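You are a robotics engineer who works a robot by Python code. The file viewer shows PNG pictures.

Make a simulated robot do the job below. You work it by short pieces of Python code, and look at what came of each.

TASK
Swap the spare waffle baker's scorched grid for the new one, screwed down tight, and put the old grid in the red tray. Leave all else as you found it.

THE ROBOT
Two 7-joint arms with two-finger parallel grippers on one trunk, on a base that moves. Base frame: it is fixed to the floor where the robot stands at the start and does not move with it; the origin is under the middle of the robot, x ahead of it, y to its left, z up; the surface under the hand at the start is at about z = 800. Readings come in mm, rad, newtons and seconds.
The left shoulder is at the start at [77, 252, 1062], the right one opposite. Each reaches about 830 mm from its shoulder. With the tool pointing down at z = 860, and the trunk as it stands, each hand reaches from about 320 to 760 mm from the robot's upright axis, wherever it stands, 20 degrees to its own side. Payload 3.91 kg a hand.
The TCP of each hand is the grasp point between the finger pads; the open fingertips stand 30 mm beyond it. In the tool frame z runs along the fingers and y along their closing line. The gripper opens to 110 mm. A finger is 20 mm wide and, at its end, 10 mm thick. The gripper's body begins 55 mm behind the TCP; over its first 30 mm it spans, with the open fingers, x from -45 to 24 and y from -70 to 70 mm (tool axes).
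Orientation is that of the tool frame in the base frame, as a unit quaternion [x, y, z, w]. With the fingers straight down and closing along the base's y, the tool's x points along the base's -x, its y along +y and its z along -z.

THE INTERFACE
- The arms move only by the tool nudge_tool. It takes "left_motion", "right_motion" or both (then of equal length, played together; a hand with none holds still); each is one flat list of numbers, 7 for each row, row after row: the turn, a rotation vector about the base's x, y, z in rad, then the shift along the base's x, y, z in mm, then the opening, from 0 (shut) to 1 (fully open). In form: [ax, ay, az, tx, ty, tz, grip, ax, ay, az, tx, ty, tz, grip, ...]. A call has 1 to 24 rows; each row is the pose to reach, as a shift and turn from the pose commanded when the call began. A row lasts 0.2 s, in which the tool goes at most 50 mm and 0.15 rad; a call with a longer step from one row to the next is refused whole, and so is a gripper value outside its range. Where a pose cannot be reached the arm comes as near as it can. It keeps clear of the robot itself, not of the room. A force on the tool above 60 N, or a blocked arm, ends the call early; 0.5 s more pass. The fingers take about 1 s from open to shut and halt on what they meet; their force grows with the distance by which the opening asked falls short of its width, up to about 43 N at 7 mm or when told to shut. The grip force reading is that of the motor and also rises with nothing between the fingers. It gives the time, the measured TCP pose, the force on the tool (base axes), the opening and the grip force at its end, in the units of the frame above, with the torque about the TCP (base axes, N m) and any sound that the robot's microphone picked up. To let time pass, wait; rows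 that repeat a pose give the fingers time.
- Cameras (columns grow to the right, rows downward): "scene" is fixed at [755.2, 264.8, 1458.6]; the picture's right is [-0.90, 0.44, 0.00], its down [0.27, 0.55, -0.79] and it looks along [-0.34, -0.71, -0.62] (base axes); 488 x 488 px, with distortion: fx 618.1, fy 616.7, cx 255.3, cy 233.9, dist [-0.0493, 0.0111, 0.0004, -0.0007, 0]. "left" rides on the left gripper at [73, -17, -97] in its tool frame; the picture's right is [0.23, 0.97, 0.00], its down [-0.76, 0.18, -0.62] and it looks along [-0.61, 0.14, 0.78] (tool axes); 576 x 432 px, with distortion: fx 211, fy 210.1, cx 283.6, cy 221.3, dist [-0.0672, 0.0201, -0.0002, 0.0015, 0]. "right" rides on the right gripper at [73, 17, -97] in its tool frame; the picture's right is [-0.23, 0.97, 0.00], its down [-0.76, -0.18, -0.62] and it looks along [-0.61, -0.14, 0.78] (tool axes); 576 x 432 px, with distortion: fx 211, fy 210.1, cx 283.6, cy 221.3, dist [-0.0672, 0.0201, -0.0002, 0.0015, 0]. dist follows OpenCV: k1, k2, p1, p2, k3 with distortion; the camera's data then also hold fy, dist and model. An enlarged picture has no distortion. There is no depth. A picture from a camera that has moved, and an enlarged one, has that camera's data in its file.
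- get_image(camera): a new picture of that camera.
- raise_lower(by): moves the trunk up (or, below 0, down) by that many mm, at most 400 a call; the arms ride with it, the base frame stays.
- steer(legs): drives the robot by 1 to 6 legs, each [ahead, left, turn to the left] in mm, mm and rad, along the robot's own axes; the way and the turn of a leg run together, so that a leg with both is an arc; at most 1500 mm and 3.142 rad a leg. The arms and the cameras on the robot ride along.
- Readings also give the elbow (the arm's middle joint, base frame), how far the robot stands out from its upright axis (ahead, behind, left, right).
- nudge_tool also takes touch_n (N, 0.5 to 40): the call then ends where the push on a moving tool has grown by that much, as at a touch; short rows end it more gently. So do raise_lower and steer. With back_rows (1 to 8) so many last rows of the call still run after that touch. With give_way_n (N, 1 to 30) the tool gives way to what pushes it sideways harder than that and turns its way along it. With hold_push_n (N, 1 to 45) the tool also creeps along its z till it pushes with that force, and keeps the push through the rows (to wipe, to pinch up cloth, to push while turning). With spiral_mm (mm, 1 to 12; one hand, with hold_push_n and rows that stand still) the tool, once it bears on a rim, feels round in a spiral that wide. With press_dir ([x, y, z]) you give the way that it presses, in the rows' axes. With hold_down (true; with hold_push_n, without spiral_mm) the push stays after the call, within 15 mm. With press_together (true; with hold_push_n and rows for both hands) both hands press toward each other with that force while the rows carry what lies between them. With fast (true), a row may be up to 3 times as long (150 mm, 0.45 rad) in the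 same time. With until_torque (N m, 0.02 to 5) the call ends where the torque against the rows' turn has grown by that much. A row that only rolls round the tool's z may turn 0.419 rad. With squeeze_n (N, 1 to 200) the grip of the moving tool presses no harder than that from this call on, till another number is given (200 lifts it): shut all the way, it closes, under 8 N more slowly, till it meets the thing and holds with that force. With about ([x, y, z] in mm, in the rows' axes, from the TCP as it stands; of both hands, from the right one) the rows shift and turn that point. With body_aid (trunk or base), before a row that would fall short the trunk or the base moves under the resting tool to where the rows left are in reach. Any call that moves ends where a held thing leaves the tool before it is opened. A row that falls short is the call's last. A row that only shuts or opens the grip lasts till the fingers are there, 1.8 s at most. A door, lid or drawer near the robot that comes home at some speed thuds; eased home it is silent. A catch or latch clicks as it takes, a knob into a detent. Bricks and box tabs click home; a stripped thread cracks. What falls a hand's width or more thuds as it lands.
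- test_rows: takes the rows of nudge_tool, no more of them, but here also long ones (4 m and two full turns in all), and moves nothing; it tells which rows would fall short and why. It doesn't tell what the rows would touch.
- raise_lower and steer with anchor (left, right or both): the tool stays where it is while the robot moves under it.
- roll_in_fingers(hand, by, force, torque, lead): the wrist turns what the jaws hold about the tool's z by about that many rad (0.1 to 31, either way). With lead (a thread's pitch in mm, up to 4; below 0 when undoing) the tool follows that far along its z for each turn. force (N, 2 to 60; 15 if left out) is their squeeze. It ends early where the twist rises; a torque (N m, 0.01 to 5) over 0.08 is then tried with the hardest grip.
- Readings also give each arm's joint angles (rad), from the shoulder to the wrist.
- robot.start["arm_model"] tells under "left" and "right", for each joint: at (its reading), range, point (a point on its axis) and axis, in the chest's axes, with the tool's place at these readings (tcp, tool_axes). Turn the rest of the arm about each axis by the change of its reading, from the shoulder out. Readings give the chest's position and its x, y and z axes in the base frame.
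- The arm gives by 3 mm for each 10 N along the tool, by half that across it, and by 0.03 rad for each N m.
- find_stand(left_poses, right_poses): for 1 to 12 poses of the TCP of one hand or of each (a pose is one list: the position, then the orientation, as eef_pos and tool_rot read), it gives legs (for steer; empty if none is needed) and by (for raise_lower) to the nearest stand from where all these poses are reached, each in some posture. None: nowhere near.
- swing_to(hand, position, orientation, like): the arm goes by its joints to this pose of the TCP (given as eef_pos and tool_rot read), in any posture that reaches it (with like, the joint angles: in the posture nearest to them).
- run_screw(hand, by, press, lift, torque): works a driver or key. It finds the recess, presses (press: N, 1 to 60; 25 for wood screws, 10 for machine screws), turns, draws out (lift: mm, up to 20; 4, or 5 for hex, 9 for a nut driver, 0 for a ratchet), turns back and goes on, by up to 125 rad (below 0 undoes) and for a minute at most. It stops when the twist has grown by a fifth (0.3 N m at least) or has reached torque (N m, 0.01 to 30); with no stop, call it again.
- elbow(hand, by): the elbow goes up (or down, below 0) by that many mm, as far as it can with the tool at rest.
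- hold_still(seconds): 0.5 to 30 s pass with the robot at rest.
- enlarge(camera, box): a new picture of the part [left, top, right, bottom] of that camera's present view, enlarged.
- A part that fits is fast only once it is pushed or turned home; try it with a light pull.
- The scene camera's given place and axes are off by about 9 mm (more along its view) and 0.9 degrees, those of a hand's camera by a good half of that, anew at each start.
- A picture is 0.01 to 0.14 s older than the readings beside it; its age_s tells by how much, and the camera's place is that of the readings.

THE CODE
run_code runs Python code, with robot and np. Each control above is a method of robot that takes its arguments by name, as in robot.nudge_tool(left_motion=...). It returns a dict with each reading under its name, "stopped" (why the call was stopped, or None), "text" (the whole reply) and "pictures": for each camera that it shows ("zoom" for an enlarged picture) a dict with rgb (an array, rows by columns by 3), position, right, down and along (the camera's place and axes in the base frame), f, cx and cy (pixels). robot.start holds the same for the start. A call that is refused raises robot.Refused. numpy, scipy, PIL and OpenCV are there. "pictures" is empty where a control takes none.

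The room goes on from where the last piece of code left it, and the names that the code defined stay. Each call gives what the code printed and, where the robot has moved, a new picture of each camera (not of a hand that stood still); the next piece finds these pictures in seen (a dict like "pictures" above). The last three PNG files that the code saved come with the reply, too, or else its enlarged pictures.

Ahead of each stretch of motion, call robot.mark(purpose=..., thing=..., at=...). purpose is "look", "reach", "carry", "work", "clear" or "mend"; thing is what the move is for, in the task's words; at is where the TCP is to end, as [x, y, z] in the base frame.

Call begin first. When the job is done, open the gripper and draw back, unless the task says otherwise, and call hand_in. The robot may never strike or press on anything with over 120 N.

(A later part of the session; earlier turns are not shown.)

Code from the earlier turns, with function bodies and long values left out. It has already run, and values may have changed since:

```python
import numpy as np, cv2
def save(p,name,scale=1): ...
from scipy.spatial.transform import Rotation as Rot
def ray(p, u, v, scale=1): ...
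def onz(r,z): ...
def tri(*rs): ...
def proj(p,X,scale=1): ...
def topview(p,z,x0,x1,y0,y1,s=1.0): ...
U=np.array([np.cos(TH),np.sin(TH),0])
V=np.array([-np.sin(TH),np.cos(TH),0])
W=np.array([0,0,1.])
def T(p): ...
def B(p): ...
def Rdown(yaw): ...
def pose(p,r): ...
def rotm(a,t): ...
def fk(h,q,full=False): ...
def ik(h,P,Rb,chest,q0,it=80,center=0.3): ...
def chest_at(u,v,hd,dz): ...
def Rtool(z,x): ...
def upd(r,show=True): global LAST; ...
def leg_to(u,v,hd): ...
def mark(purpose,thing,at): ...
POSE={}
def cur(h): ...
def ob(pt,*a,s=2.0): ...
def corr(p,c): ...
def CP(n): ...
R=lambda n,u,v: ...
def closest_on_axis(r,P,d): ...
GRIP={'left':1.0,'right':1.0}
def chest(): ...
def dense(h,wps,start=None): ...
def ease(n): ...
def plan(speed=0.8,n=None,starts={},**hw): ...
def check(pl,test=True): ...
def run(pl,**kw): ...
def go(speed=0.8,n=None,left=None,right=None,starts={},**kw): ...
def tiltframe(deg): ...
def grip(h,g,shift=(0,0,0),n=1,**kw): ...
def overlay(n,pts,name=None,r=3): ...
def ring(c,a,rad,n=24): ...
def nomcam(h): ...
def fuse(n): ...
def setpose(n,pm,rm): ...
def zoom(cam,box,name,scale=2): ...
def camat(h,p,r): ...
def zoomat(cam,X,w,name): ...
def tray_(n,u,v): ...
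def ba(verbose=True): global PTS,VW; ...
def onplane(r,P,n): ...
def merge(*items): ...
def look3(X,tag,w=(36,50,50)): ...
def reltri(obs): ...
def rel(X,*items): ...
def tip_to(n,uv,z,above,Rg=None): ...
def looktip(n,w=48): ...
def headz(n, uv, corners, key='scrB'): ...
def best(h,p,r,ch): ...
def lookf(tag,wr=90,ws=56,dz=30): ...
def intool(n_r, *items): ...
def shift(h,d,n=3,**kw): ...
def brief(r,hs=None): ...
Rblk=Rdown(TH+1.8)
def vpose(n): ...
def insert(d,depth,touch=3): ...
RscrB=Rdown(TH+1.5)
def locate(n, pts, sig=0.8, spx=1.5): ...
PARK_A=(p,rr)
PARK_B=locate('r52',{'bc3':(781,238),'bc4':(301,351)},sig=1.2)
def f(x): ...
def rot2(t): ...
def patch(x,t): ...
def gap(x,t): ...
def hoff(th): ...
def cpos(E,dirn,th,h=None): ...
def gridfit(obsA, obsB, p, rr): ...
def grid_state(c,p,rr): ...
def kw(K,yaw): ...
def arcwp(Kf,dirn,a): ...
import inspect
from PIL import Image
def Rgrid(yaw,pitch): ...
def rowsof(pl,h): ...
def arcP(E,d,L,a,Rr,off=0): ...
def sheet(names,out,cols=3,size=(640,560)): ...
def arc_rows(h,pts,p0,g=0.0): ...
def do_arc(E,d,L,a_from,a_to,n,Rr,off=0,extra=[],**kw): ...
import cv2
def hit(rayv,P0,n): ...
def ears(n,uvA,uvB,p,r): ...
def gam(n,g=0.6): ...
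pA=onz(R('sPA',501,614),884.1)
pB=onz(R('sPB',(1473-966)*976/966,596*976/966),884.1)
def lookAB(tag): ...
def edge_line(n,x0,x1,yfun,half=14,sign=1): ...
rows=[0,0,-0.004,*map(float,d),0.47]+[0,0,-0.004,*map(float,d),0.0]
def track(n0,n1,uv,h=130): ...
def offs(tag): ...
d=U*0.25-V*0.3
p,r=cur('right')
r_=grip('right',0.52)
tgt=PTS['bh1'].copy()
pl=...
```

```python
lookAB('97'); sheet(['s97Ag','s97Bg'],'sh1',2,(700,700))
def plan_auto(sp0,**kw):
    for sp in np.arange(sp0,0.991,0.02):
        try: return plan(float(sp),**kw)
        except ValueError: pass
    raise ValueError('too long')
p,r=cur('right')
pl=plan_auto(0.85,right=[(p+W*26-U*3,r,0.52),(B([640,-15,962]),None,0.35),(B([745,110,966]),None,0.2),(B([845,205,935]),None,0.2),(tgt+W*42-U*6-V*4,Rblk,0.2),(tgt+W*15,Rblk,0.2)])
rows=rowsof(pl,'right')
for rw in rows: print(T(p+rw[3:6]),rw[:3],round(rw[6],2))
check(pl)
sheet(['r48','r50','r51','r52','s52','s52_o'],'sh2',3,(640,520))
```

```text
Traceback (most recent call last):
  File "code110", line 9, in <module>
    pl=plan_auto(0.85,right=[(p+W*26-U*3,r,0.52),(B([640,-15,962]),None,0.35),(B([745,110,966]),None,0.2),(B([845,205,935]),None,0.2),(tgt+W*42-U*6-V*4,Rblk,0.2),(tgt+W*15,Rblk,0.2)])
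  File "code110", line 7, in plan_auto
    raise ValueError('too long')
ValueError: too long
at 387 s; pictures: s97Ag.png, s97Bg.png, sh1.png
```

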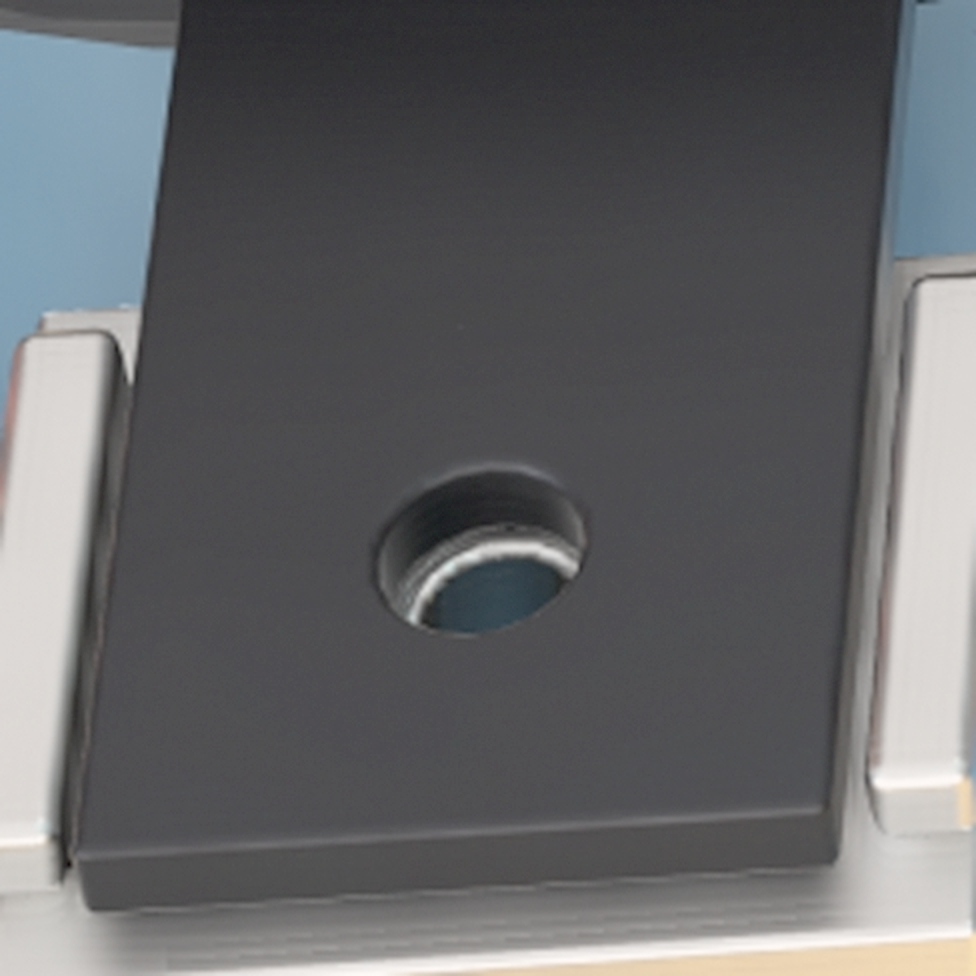

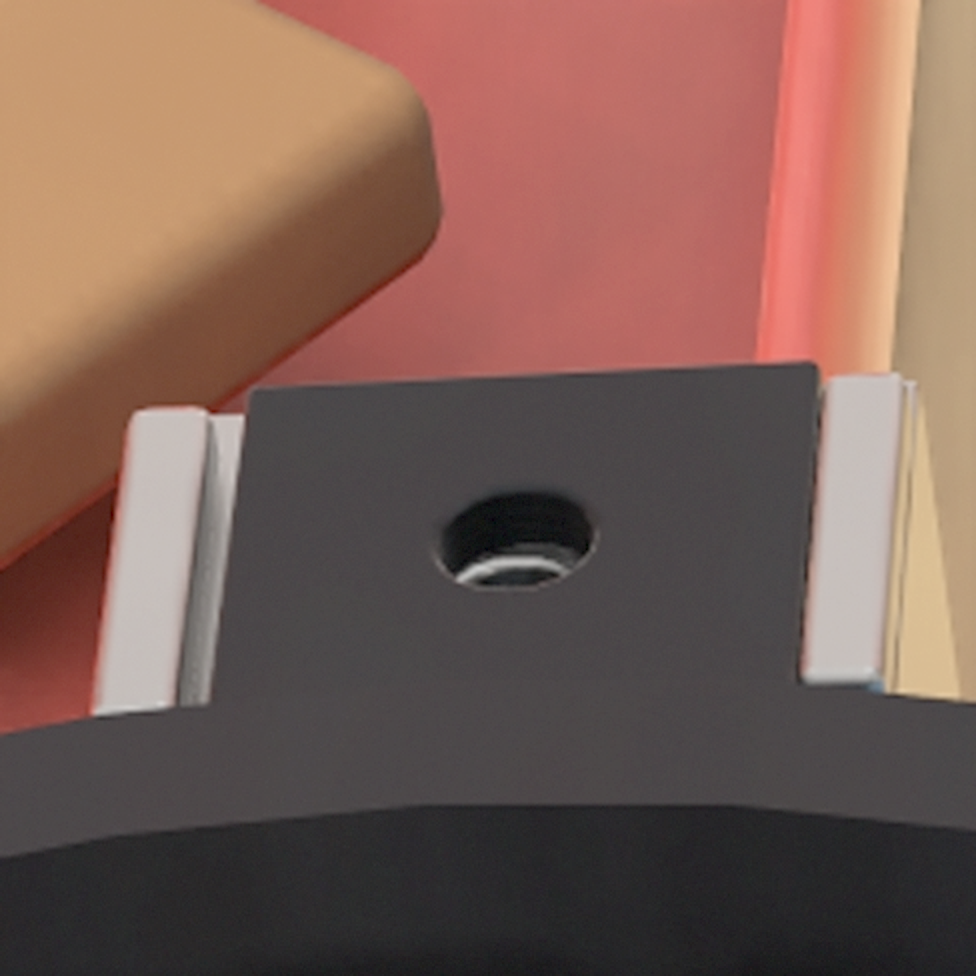

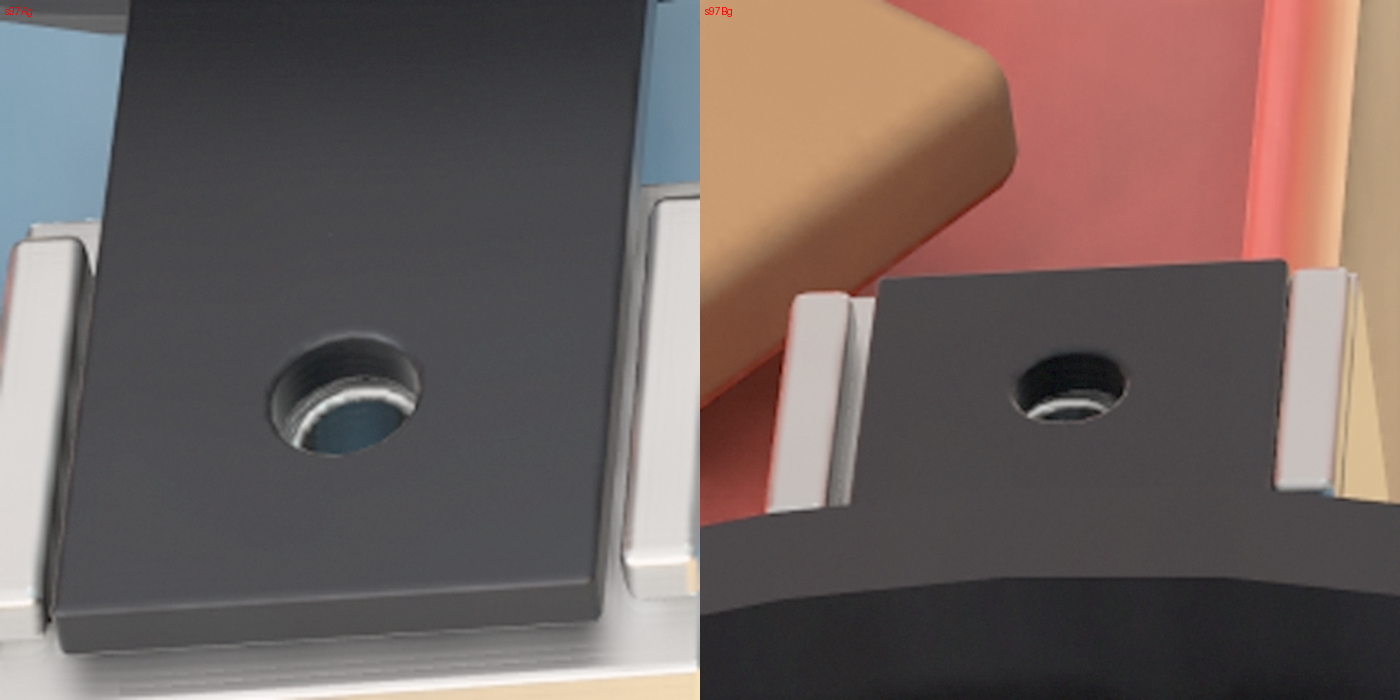

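```python
print(T(tgt),(Rblk*r.inv()).as_rotvec())
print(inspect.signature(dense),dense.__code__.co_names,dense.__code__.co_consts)
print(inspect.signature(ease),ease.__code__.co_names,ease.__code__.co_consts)
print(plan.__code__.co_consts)
```

```text
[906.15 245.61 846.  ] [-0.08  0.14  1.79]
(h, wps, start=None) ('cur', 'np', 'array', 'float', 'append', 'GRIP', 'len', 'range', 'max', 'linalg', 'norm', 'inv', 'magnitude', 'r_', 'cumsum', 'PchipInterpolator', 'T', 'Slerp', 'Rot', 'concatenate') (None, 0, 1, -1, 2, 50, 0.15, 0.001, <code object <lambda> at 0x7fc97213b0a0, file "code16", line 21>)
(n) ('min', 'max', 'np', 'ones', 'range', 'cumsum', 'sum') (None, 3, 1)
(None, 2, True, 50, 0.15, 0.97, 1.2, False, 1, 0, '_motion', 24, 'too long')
at 387 s; pictures: none, as the robot has not moved
```

```python
from scipy.spatial.transform import Slerp
def sl(r0,r1,f): return Rot.from_rotvec((r1*r0.inv()).as_rotvec()*f)*r0
p,r=cur('right')
pl=plan_auto(0.85,right=[(p+W*26-U*3,r,0.52),(B([640,-15,962]),sl(r,Rblk,0.14),0.4),(B([745,110,966]),sl(r,Rblk,0.52),0.2),(B([845,205,935]),sl(r,Rblk,0.85),0.2),(tgt+W*42-U*6-V*4,Rblk,0.2),(tgt+W*15,Rblk,0.2)])
rows=rowsof(pl,'right')
for rw in rows: print(T(p+rw[3:6]),rw[:3],round(rw[6],2))
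check(pl)
sheet(['r48','r50','r51','r52','s52','s52_o'],'sh2',3,(640,520))
```

```text
[605.58 -53.49 925.5 ] [-0.  0.  0.] 0.52
[605.01 -53.06 941.74] [-0.    0.    0.02] 0.51
[616.28 -40.96 954.18] [-0.01  0.01  0.12] 0.46
[639.48 -15.59 961.95] [-0.01  0.02  0.25] 0.4
[658.74   6.94 963.44] [-0.02  0.03  0.38] 0.36
[678.41  31.07 964.55] [-0.02  0.04  0.51] 0.32
[698.46  55.93 965.33] [-0.03  0.05  0.64] 0.29
[718.88  80.62 965.8 ] [-0.04  0.06  0.77] 0.25
[739.65 104.25 965.99] [-0.04  0.07  0.9 ] 0.21
[760.65 126.5  964.92] [-0.05  0.08  1.03] 0.2
[781.79 148.21 960.43] [-0.05  0.09  1.16] 0.2
[803.46 169.29 953.1 ] [-0.06  0.1   1.29] 0.2
[826.07 189.56 943.61] [-0.07  0.11  1.42] 0.2
[850.36 209.02 932.39] [-0.07  0.12  1.55] 0.2
[880.82 229.35 912.41] [-0.08  0.13  1.68] 0.2
[898.6  240.59 891.35] [-0.08  0.14  1.78] 0.2
[904.4  244.44 872.59] [-0.08  0.14  1.79] 0.2
[906.15 245.61 861.  ] [-0.08  0.14  1.79] 0.2
right 18 rows; margin 0.08 err 0.0 [ 2.12  0.16 -1.62  0.79  1.6  -1.53 -1.07] [ 657.71   63.02 1062.46]
every row is in reach
at 387 s; pictures: scene, sh2.png
```

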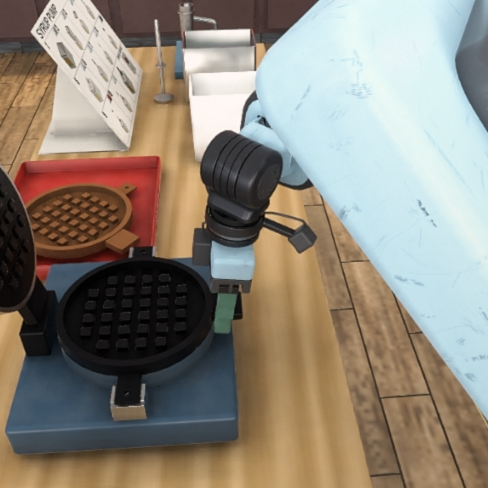

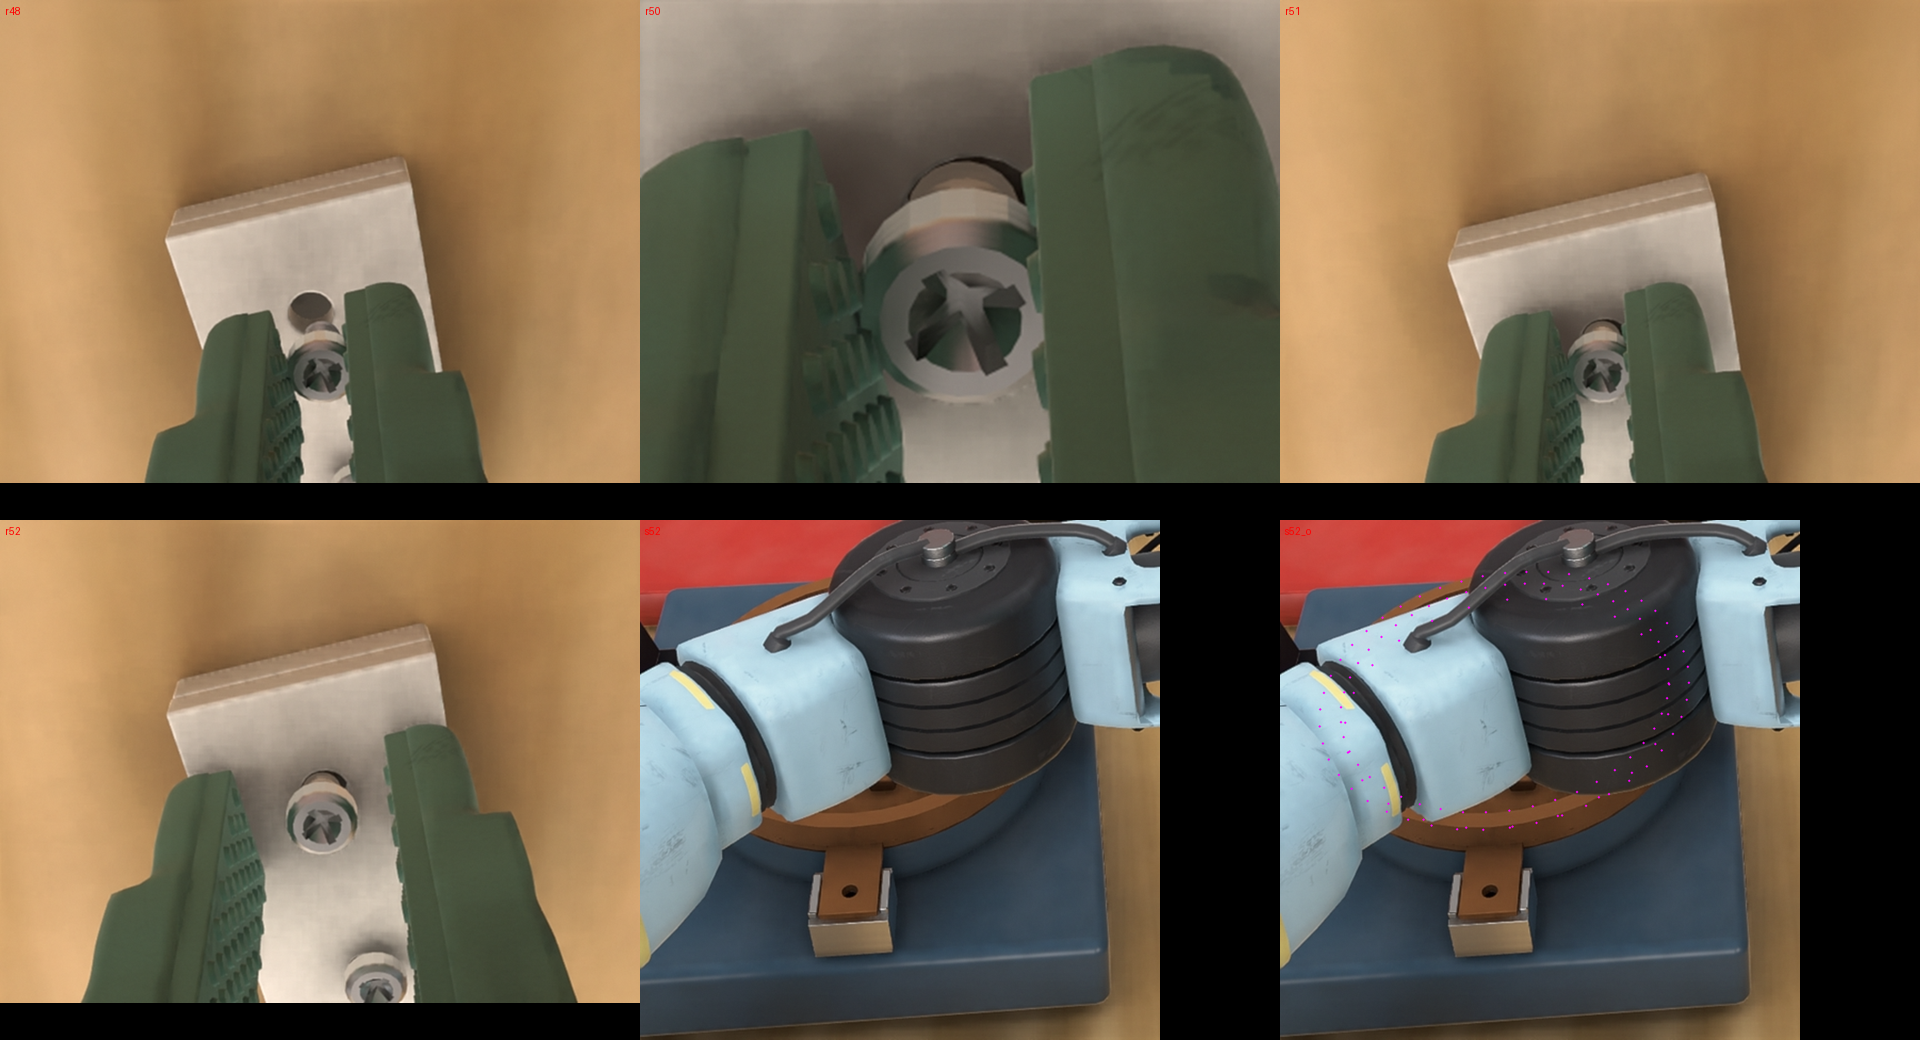

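```python
mark('reach','screw',tgt)
r_=run(pl)
p,r=cur('right')
zoomat('right',p+r.apply([0,0,36]),110,'r98')
```

```text
t 390.5 stopped: None
right T [906.65 245.44 862.1 ] z [-0.003, -0.005, -1.0] x [0.229, -0.974, 0.005] F [-0.32 -0.55 -0.2 ] M [0.   0.02 0.01] w 23.7 gf 0.1 q [ 2.05  0.14 -1.41  0.77  1.4  -1.62 -1.09]
at 391 s; pictures: scene, right, r98.png
```

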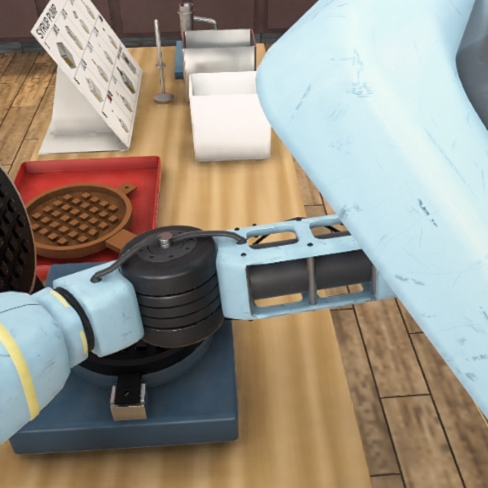

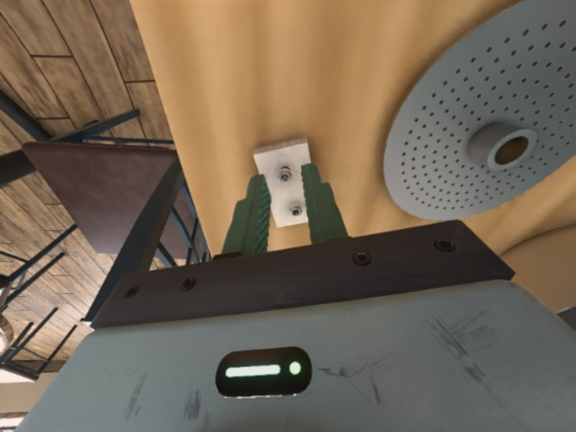

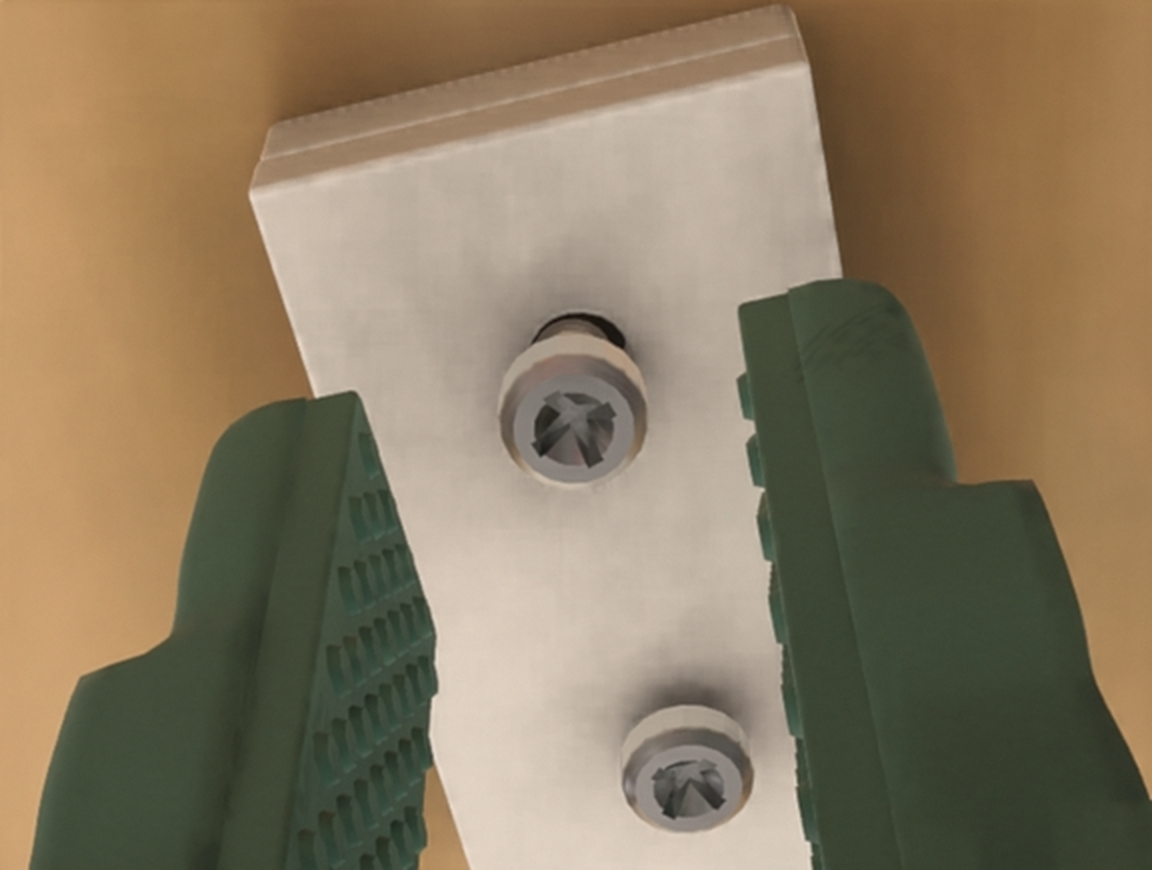

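```python
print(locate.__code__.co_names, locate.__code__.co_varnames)
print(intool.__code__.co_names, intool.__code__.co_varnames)
o98=locate('r98',{'bc4':(250,193),'bc3':(809,63)}); print(o98)
o52=locate('r52',{'bc4':(167*1.8,(714-520)*1.8),'bc3':(436*1.8,(655-520)*1.8)}); print(o52)
print(T(POSE['r98'][1]),T(POSE['r52'][1]))
print([T(onz(R('r98',*uv),812.7)) for uv in [(250,193),(809,63)]])
print([T(onz(R('r52',*uv),812.7)) for uv in [(167*1.8,(714-520)*1.8),(436*1.8,(655-520)*1.8)]])
for z in (819,820,821,822,823): print(z,T(onz(R('r98',574,426),z)),T(onz(R('r52',580,553),z)),T(onz(R('r98',688,787),z)))
def dia(n,uv1,uv2,z):
    return np.linalg.norm(onz(R(n,*uv1),z)-onz(R(n,*uv2),z))
print([dia('r98',(499,415),(648,408),z) for z in (816,818,820)],[dia('r98',(621,778),(753,765),z) for z in (816,818,820)])
```

```text
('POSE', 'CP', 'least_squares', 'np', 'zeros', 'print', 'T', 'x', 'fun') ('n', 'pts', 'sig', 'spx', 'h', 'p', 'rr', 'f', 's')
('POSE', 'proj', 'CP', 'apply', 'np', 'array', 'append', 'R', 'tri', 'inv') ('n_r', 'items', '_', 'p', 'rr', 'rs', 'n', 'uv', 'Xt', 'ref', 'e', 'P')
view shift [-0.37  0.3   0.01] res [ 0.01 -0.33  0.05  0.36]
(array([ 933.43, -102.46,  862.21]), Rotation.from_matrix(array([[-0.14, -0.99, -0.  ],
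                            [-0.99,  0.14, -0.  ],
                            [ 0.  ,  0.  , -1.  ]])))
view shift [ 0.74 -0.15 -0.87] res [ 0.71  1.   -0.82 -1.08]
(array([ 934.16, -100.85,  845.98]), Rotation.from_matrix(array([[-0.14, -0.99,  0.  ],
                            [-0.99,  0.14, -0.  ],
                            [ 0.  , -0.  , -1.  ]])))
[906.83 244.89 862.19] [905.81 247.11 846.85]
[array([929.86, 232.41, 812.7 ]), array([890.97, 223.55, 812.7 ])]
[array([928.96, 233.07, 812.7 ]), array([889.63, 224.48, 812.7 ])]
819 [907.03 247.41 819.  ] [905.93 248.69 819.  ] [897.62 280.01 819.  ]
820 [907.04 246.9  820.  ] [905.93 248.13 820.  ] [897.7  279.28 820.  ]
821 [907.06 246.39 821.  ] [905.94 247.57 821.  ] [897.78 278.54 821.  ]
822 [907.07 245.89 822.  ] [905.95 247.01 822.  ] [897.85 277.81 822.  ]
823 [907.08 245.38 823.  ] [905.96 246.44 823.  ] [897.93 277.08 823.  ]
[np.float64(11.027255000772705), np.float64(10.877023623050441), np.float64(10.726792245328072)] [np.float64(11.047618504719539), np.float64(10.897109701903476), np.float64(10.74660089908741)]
at 391 s; pictures: none, as the robot has not moved
```

```python
d=U*0.15+V*1.5-W*16.2
r_=shift('right',d,4)
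p,r=cur('right')
zoomat('right',p+r.apply([0,0,36]),110,'r99')
```

```text
t 391.6 stopped: None
right T [905.01 246.62 844.  ] z [-0.0, -0.004, -1.0] x [0.226, -0.974, 0.004] F [ 0.37  0.15 -0.6 ] M [0.04 0.01 0.  ] w 23.7 gf 0.1 q [ 2.02  0.14 -1.41  0.76  1.39 -1.59 -1.09]
at 392 s; pictures: scene, right, r99.png
```

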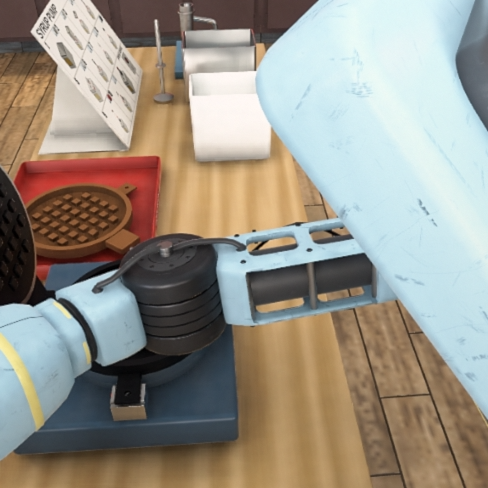

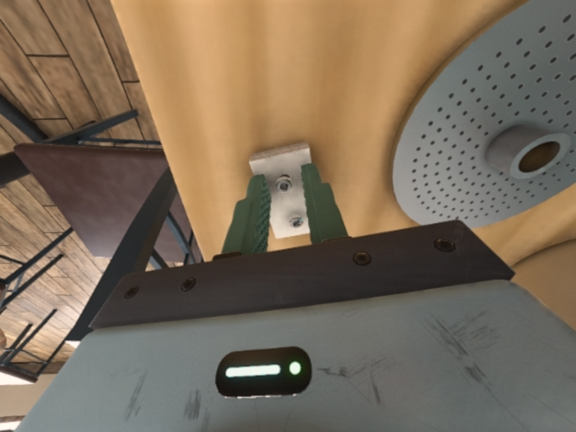

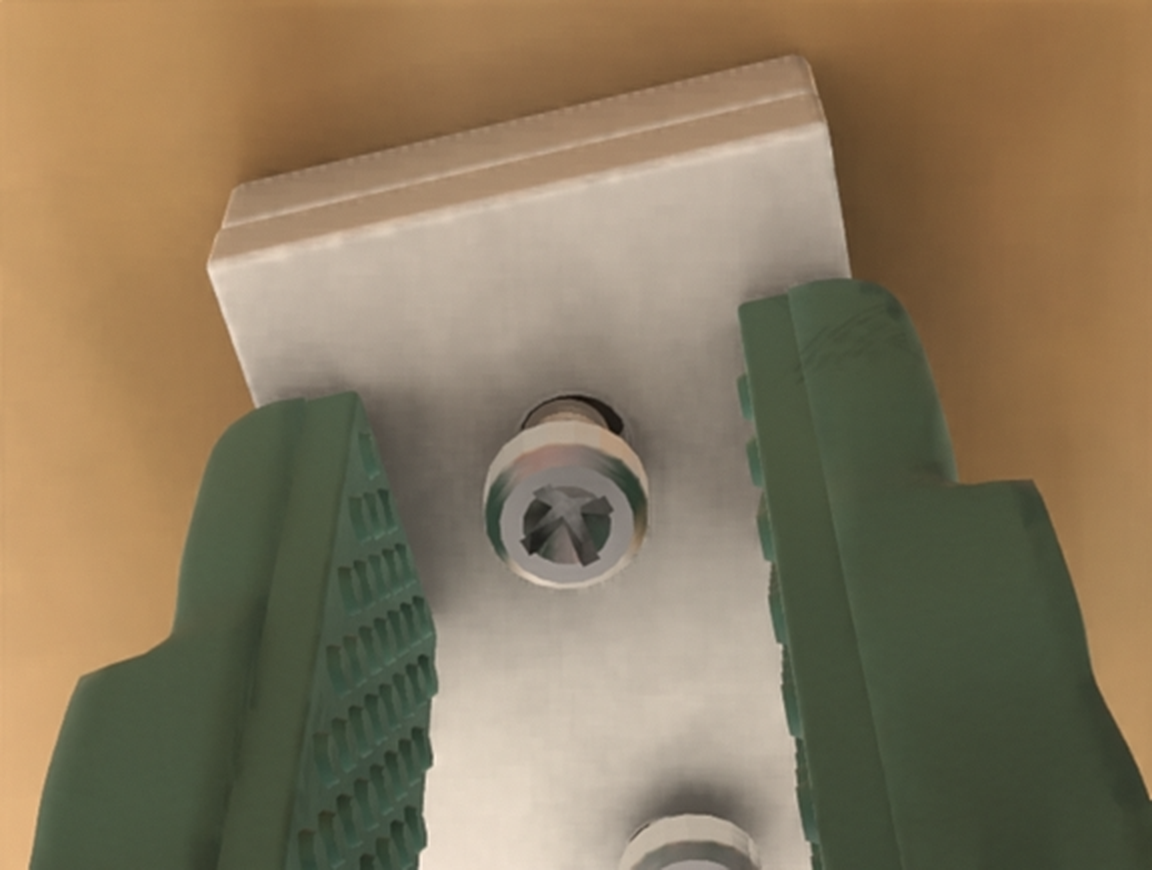

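```python
o99=locate('r99',{'bc4':(208,266),'bc3':(826,121)}); print(T(o99[0]),T(o52[0]),T(o98[0]))
def Rl(n,o,uv):
    a,d=R(n,*uv); return (a+o[0]-POSE[n][1],d)
X,e=tri(Rl('r98',o98,(574,426)),Rl('r99',o99,(566,524))); print(T(X),e)
for z in (820,821,822,823):
    X=onz(Rl('r99',o99,(566,524)),z); print(z,T(X),o99[1].inv().apply(X-o99[0]))
```

```text
view shift [0.09 0.42 0.4 ] res [-0.41 -1.18  0.38  1.21]
[905.71 247.25 844.85] [906.56 246.96 845.98] [906.46 245.19 862.21]
[906.73 244.49 825.36] [0.01, 0.01]
820 [906.7  247.51 820.  ] [-0.12 -1.06 24.85]
821 [906.7  246.95 821.  ] [ 0.43 -0.94 23.85]
822 [906.71 246.39 822.  ] [ 0.99 -0.81 22.86]
823 [906.71 245.82 823.  ] [ 1.54 -0.69 21.86]
at 392 s; pictures: none, as the robot has not moved
```

```python
d=U*0.9-V*0.5+W*1.6
rows=[0,0,0,*map(float,d),0.15]+[0,0,0,*map(float,d),0.0]
r_=upd(robot.nudge_tool(right_motion=rows,squeeze_n=21),False); GRIP['right']=0.0; brief(r_)
p,r=cur('right')
zoomat('right',p+r.apply([0,0,36]),110,'r100')
print([k for k in r_.keys() if 'grip' in k])
```

```text
t 392.7 stopped: None
right T [906.96 246.85 847.2 ] z [-0.0, -0.004, -1.0] x [0.226, -0.974, 0.004] F [1.88 0.41 0.4 ] M [-0.    0.01  0.01] w 9.7 gf 23.3 q [ 2.02  0.13 -1.41  0.75  1.39 -1.6  -1.09]
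['left_grip_width', 'left_grip_force', 'right_grip_width', 'right_grip_force']
at 393 s; pictures: scene, right, r100.png
```

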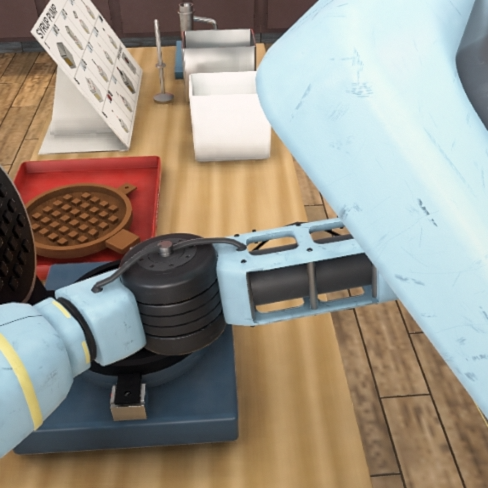

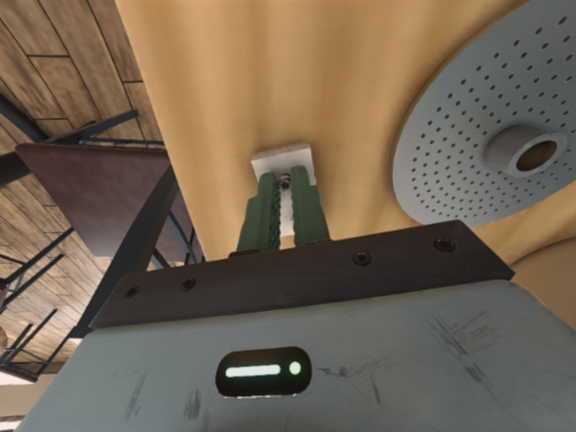

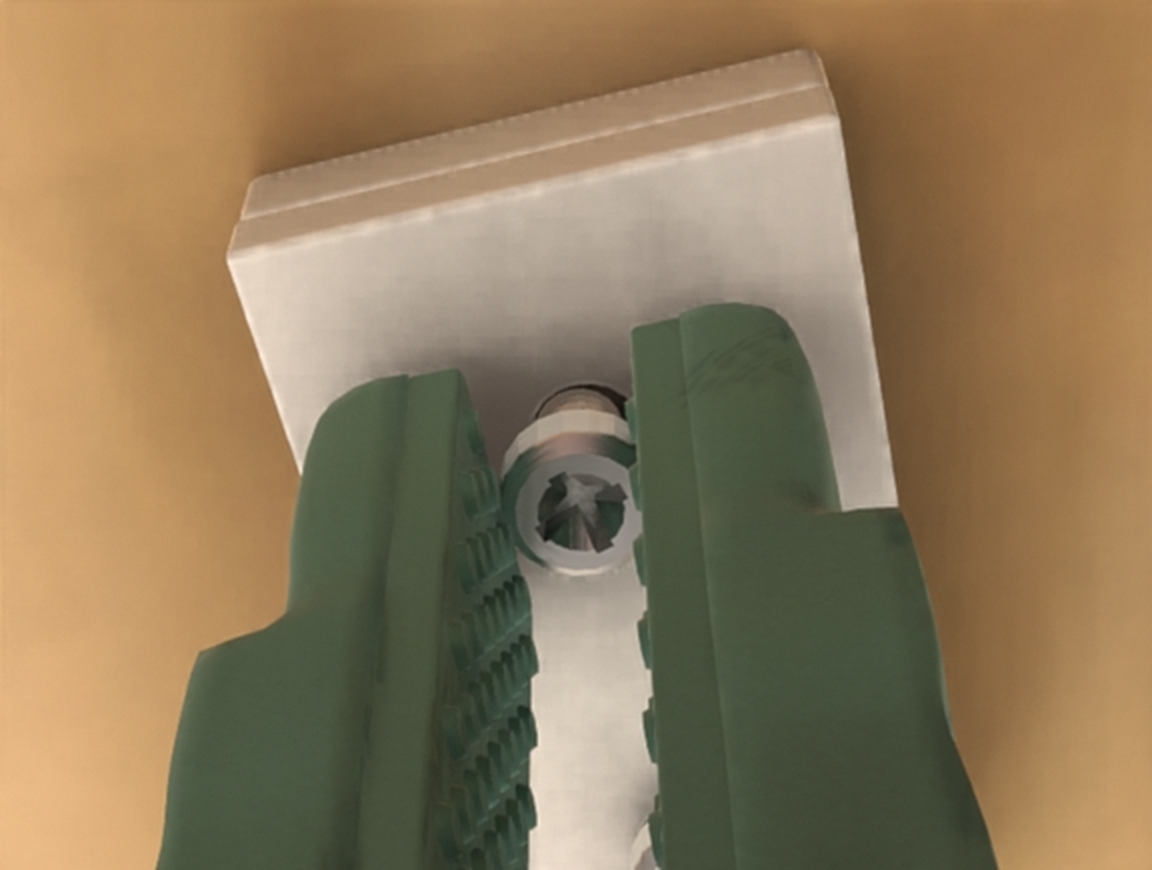

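```python
o100=locate('r100',{'bc4':(227,260),'bc3':(839,115)}); print(T(o100[0]))
hB=onz(R('s97B',517,538),888.1); hA=onz(R('s97A',481,548),888.1)
aimB=(hB+pB)/2; aimB[2]=921.5
mark('carry','screw',aimB)
r_=shift('right',W*10,3,touch_n=6)
if not r_['stopped'] and r_['right_grip_width']>8:
    p,r=cur('right')
    pl=plan_auto(0.8,right=[(p+W*25-U*6-V*4,r,0.0),(B([845,205,935]),sl(r,RscrB,0.2),0.0),(B([745,110,968]),sl(r,RscrB,0.6),0.0),(B([700,0,970]),RscrB,0.0),(B([702,-130,968]),RscrB,0.0),(aimB+W*28+V*5-U*2,RscrB,0.0),(aimB+W*10,RscrB,0.0)])
    check(pl)
    r_=run(pl)
    lookf('101',70,34,34); gam('r101'); gam('s101')
```

```text
view shift [ 0.17 -0.67 -0.75] res [-0.15 -1.78  0.11  1.57]
[906.71 246.92 846.72]
t 393.8 stopped: None
right T [906.33 247.35 858.9 ] z [-0.0, -0.004, -1.0] x [0.226, -0.974, 0.004] F [ 0.65  0.26 -0.5 ] M [-0.    0.01  0.03] w 9.7 gf 22.8 q [ 2.04  0.13 -1.4   0.76  1.39 -1.62 -1.09]
right 19 rows; margin 0.2 err 0.0 [ 2.17  1.44 -1.45  1.72  1.6  -1.73 -1.12] [ 428.83 -265.79 1072.88]
every row is in reach
t 398.1 stopped: None
right T [ 719.99 -181.29  931.3 ] z [0.005, 0.004, -1.0] x [-0.068, -0.998, -0.004] F [-0.86 -1.09 -0.2 ] M [ 0.02 -0.02  0.  ] w 9.7 gf 22.9 q [ 2.    1.44 -1.26  1.73  1.58 -1.75 -1.12]
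at 398 s; pictures: scene, right, s101.png, r101g.png, s101g.png
```

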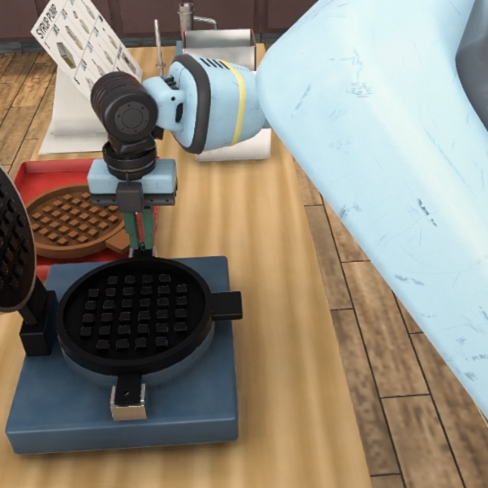

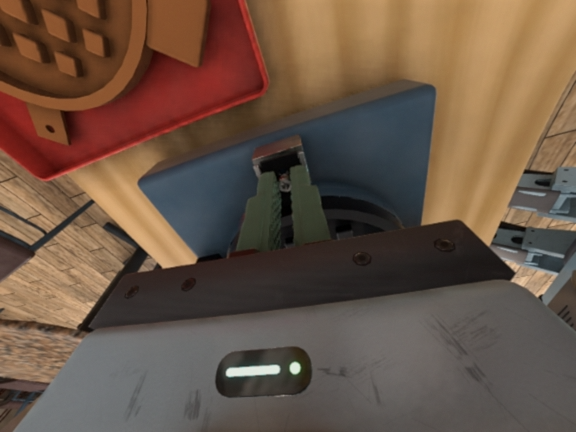

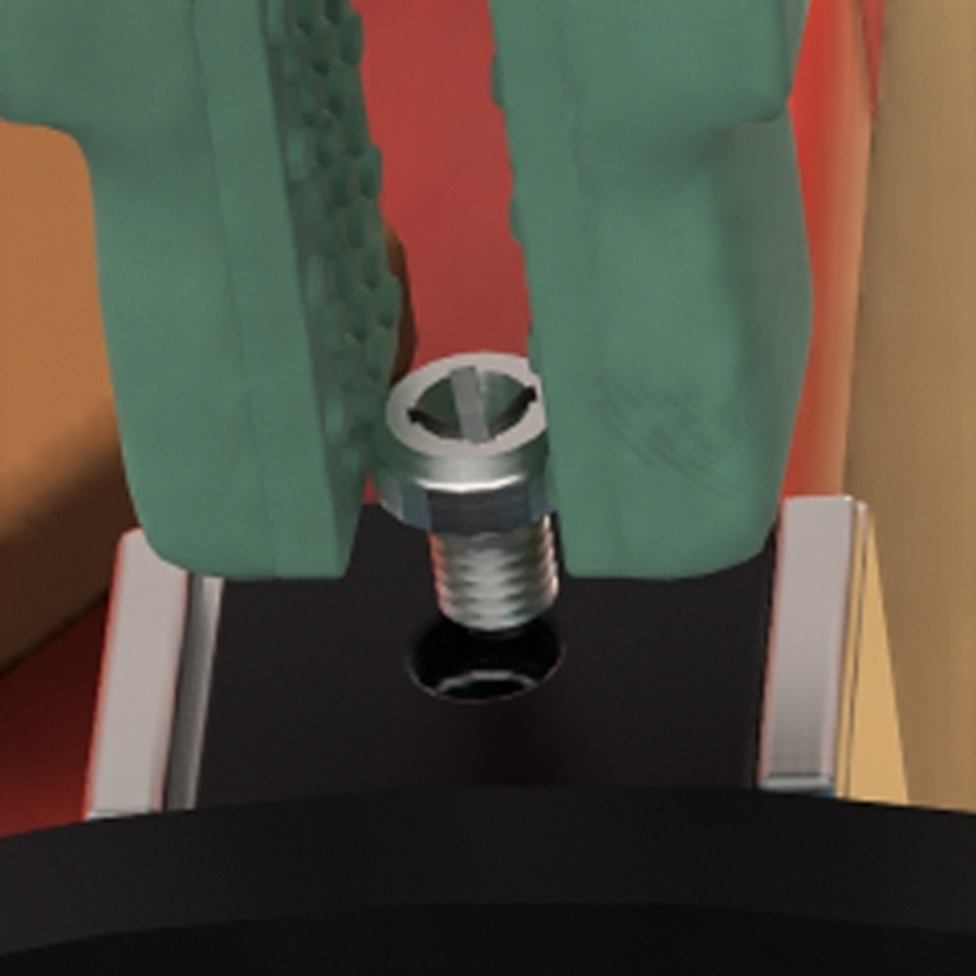

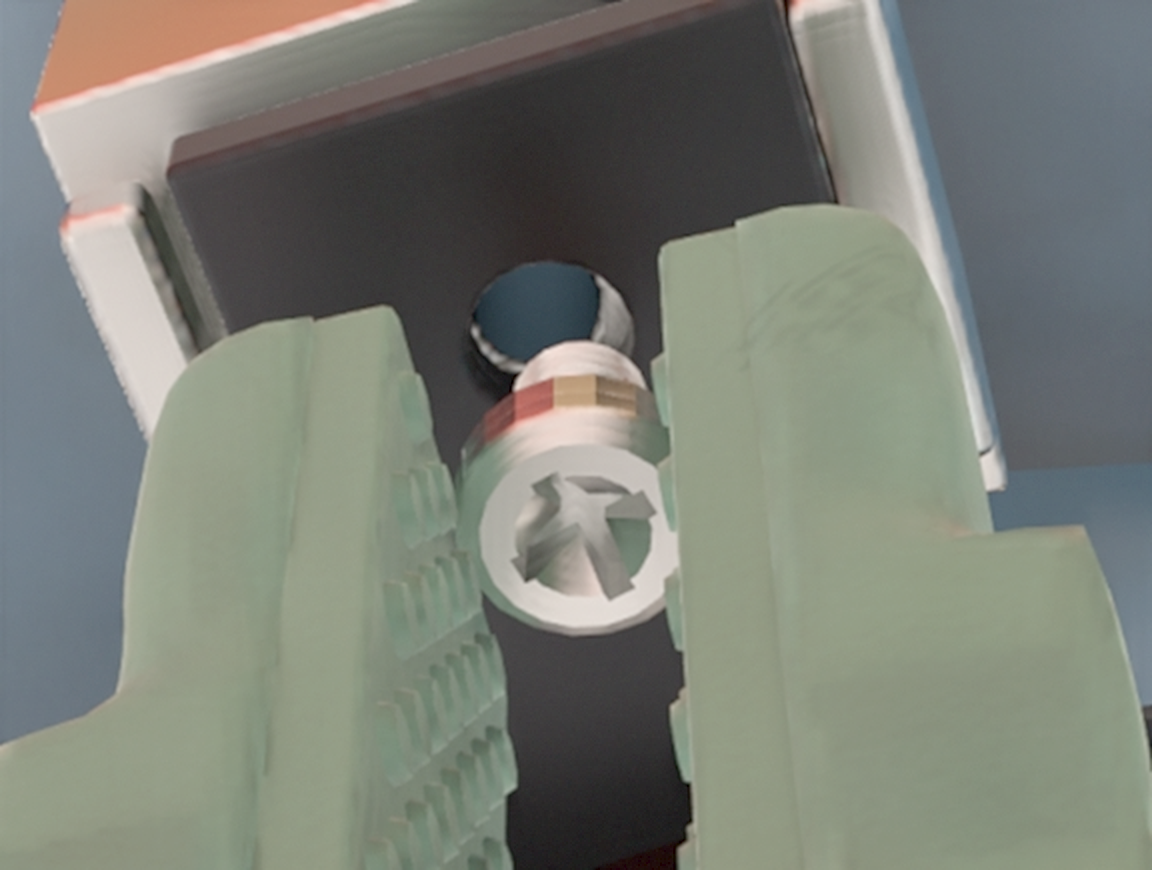

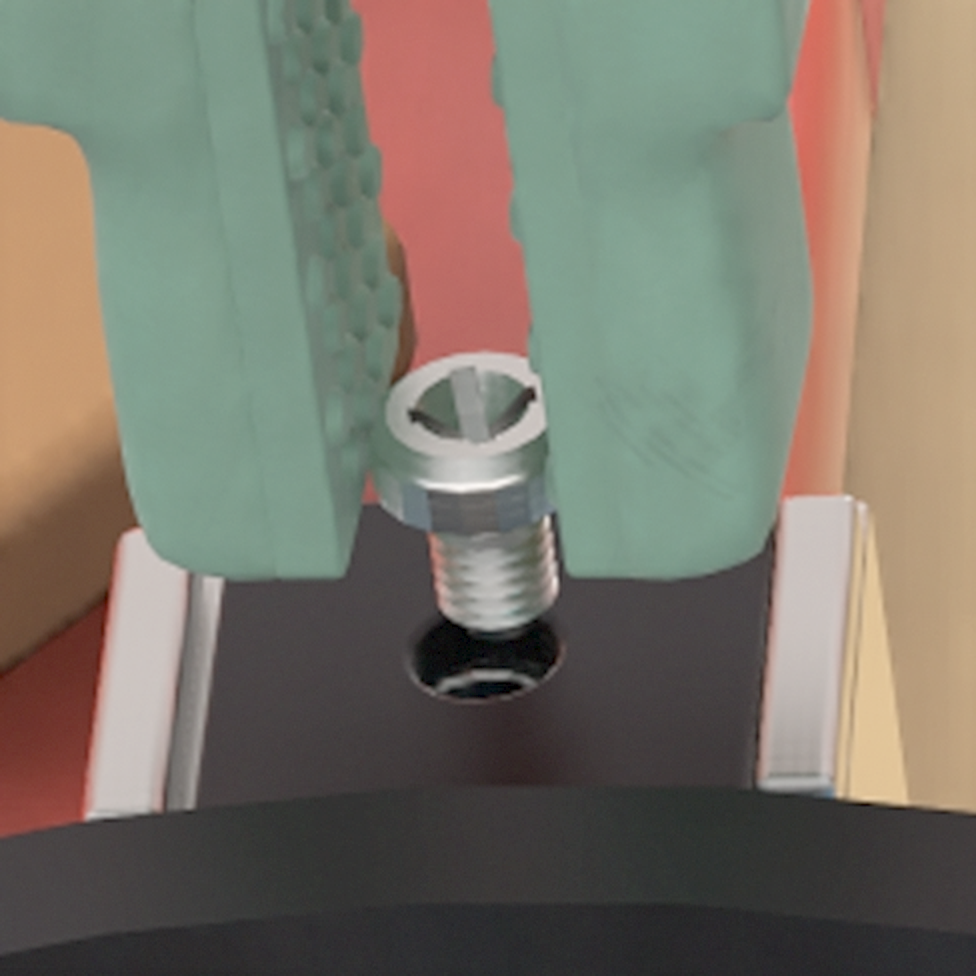

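```python
def rel(rn,sn,hole3d,uv_hole_r,uv_r,uv_s):
    # shift the hand view so that its ray passes through the known hole, then triangulate
    o,d=R(rn,*uv_hole_r); w=hole3d-o; sh=w-d*(w@d)
    o2,d2=R(rn,*uv_r)
    X,e=tri((o2+sh,d2),R(sn,*uv_s))
    return X,e,sh
Xh,e,sh=rel('r101','s101',hB,(550,337),(583,534),(472,405)); print(T(Xh),e,T(sh)-T(np.zeros(3)))
Xt,e,_=rel('r101','s101',hB,(550,337),(582,402),(498,596)); print(T(Xt),e)
print('post',T(pB),'ear',T(hB))
print('in tool',POSE['r101'][2].inv().apply(Xh-POSE['r101'][1]-sh))
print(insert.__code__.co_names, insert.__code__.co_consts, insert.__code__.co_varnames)
```

```text
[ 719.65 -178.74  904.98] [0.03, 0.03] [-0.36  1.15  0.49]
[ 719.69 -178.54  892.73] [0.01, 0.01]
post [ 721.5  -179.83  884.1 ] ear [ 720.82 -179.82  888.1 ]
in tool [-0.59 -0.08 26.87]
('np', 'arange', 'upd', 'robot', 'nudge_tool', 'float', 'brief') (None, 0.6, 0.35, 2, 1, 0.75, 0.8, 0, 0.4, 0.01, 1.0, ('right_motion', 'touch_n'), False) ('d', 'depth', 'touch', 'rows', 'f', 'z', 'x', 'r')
at 398 s; pictures: none, as the robot has not moved
```

```python
r_=shift('right',U*1.65-V*1.1-W*3.0,2)
lookf('102',70,34,34); gam('r102')
```

```text
t 398.7 stopped: None
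right T [ 724.17 -181.27  928.2 ] z [0.006, 0.001, -1.0] x [-0.064, -0.998, -0.001] F [-0.74  0.79  1.9 ] M [ 0.01  0.02 -0.03] w 9.7 gf 22.8 q [ 1.99  1.43 -1.26  1.71  1.58 -1.74 -1.13]
at 399 s; pictures: scene, right, r102.png, s102.png, r102g.png
```

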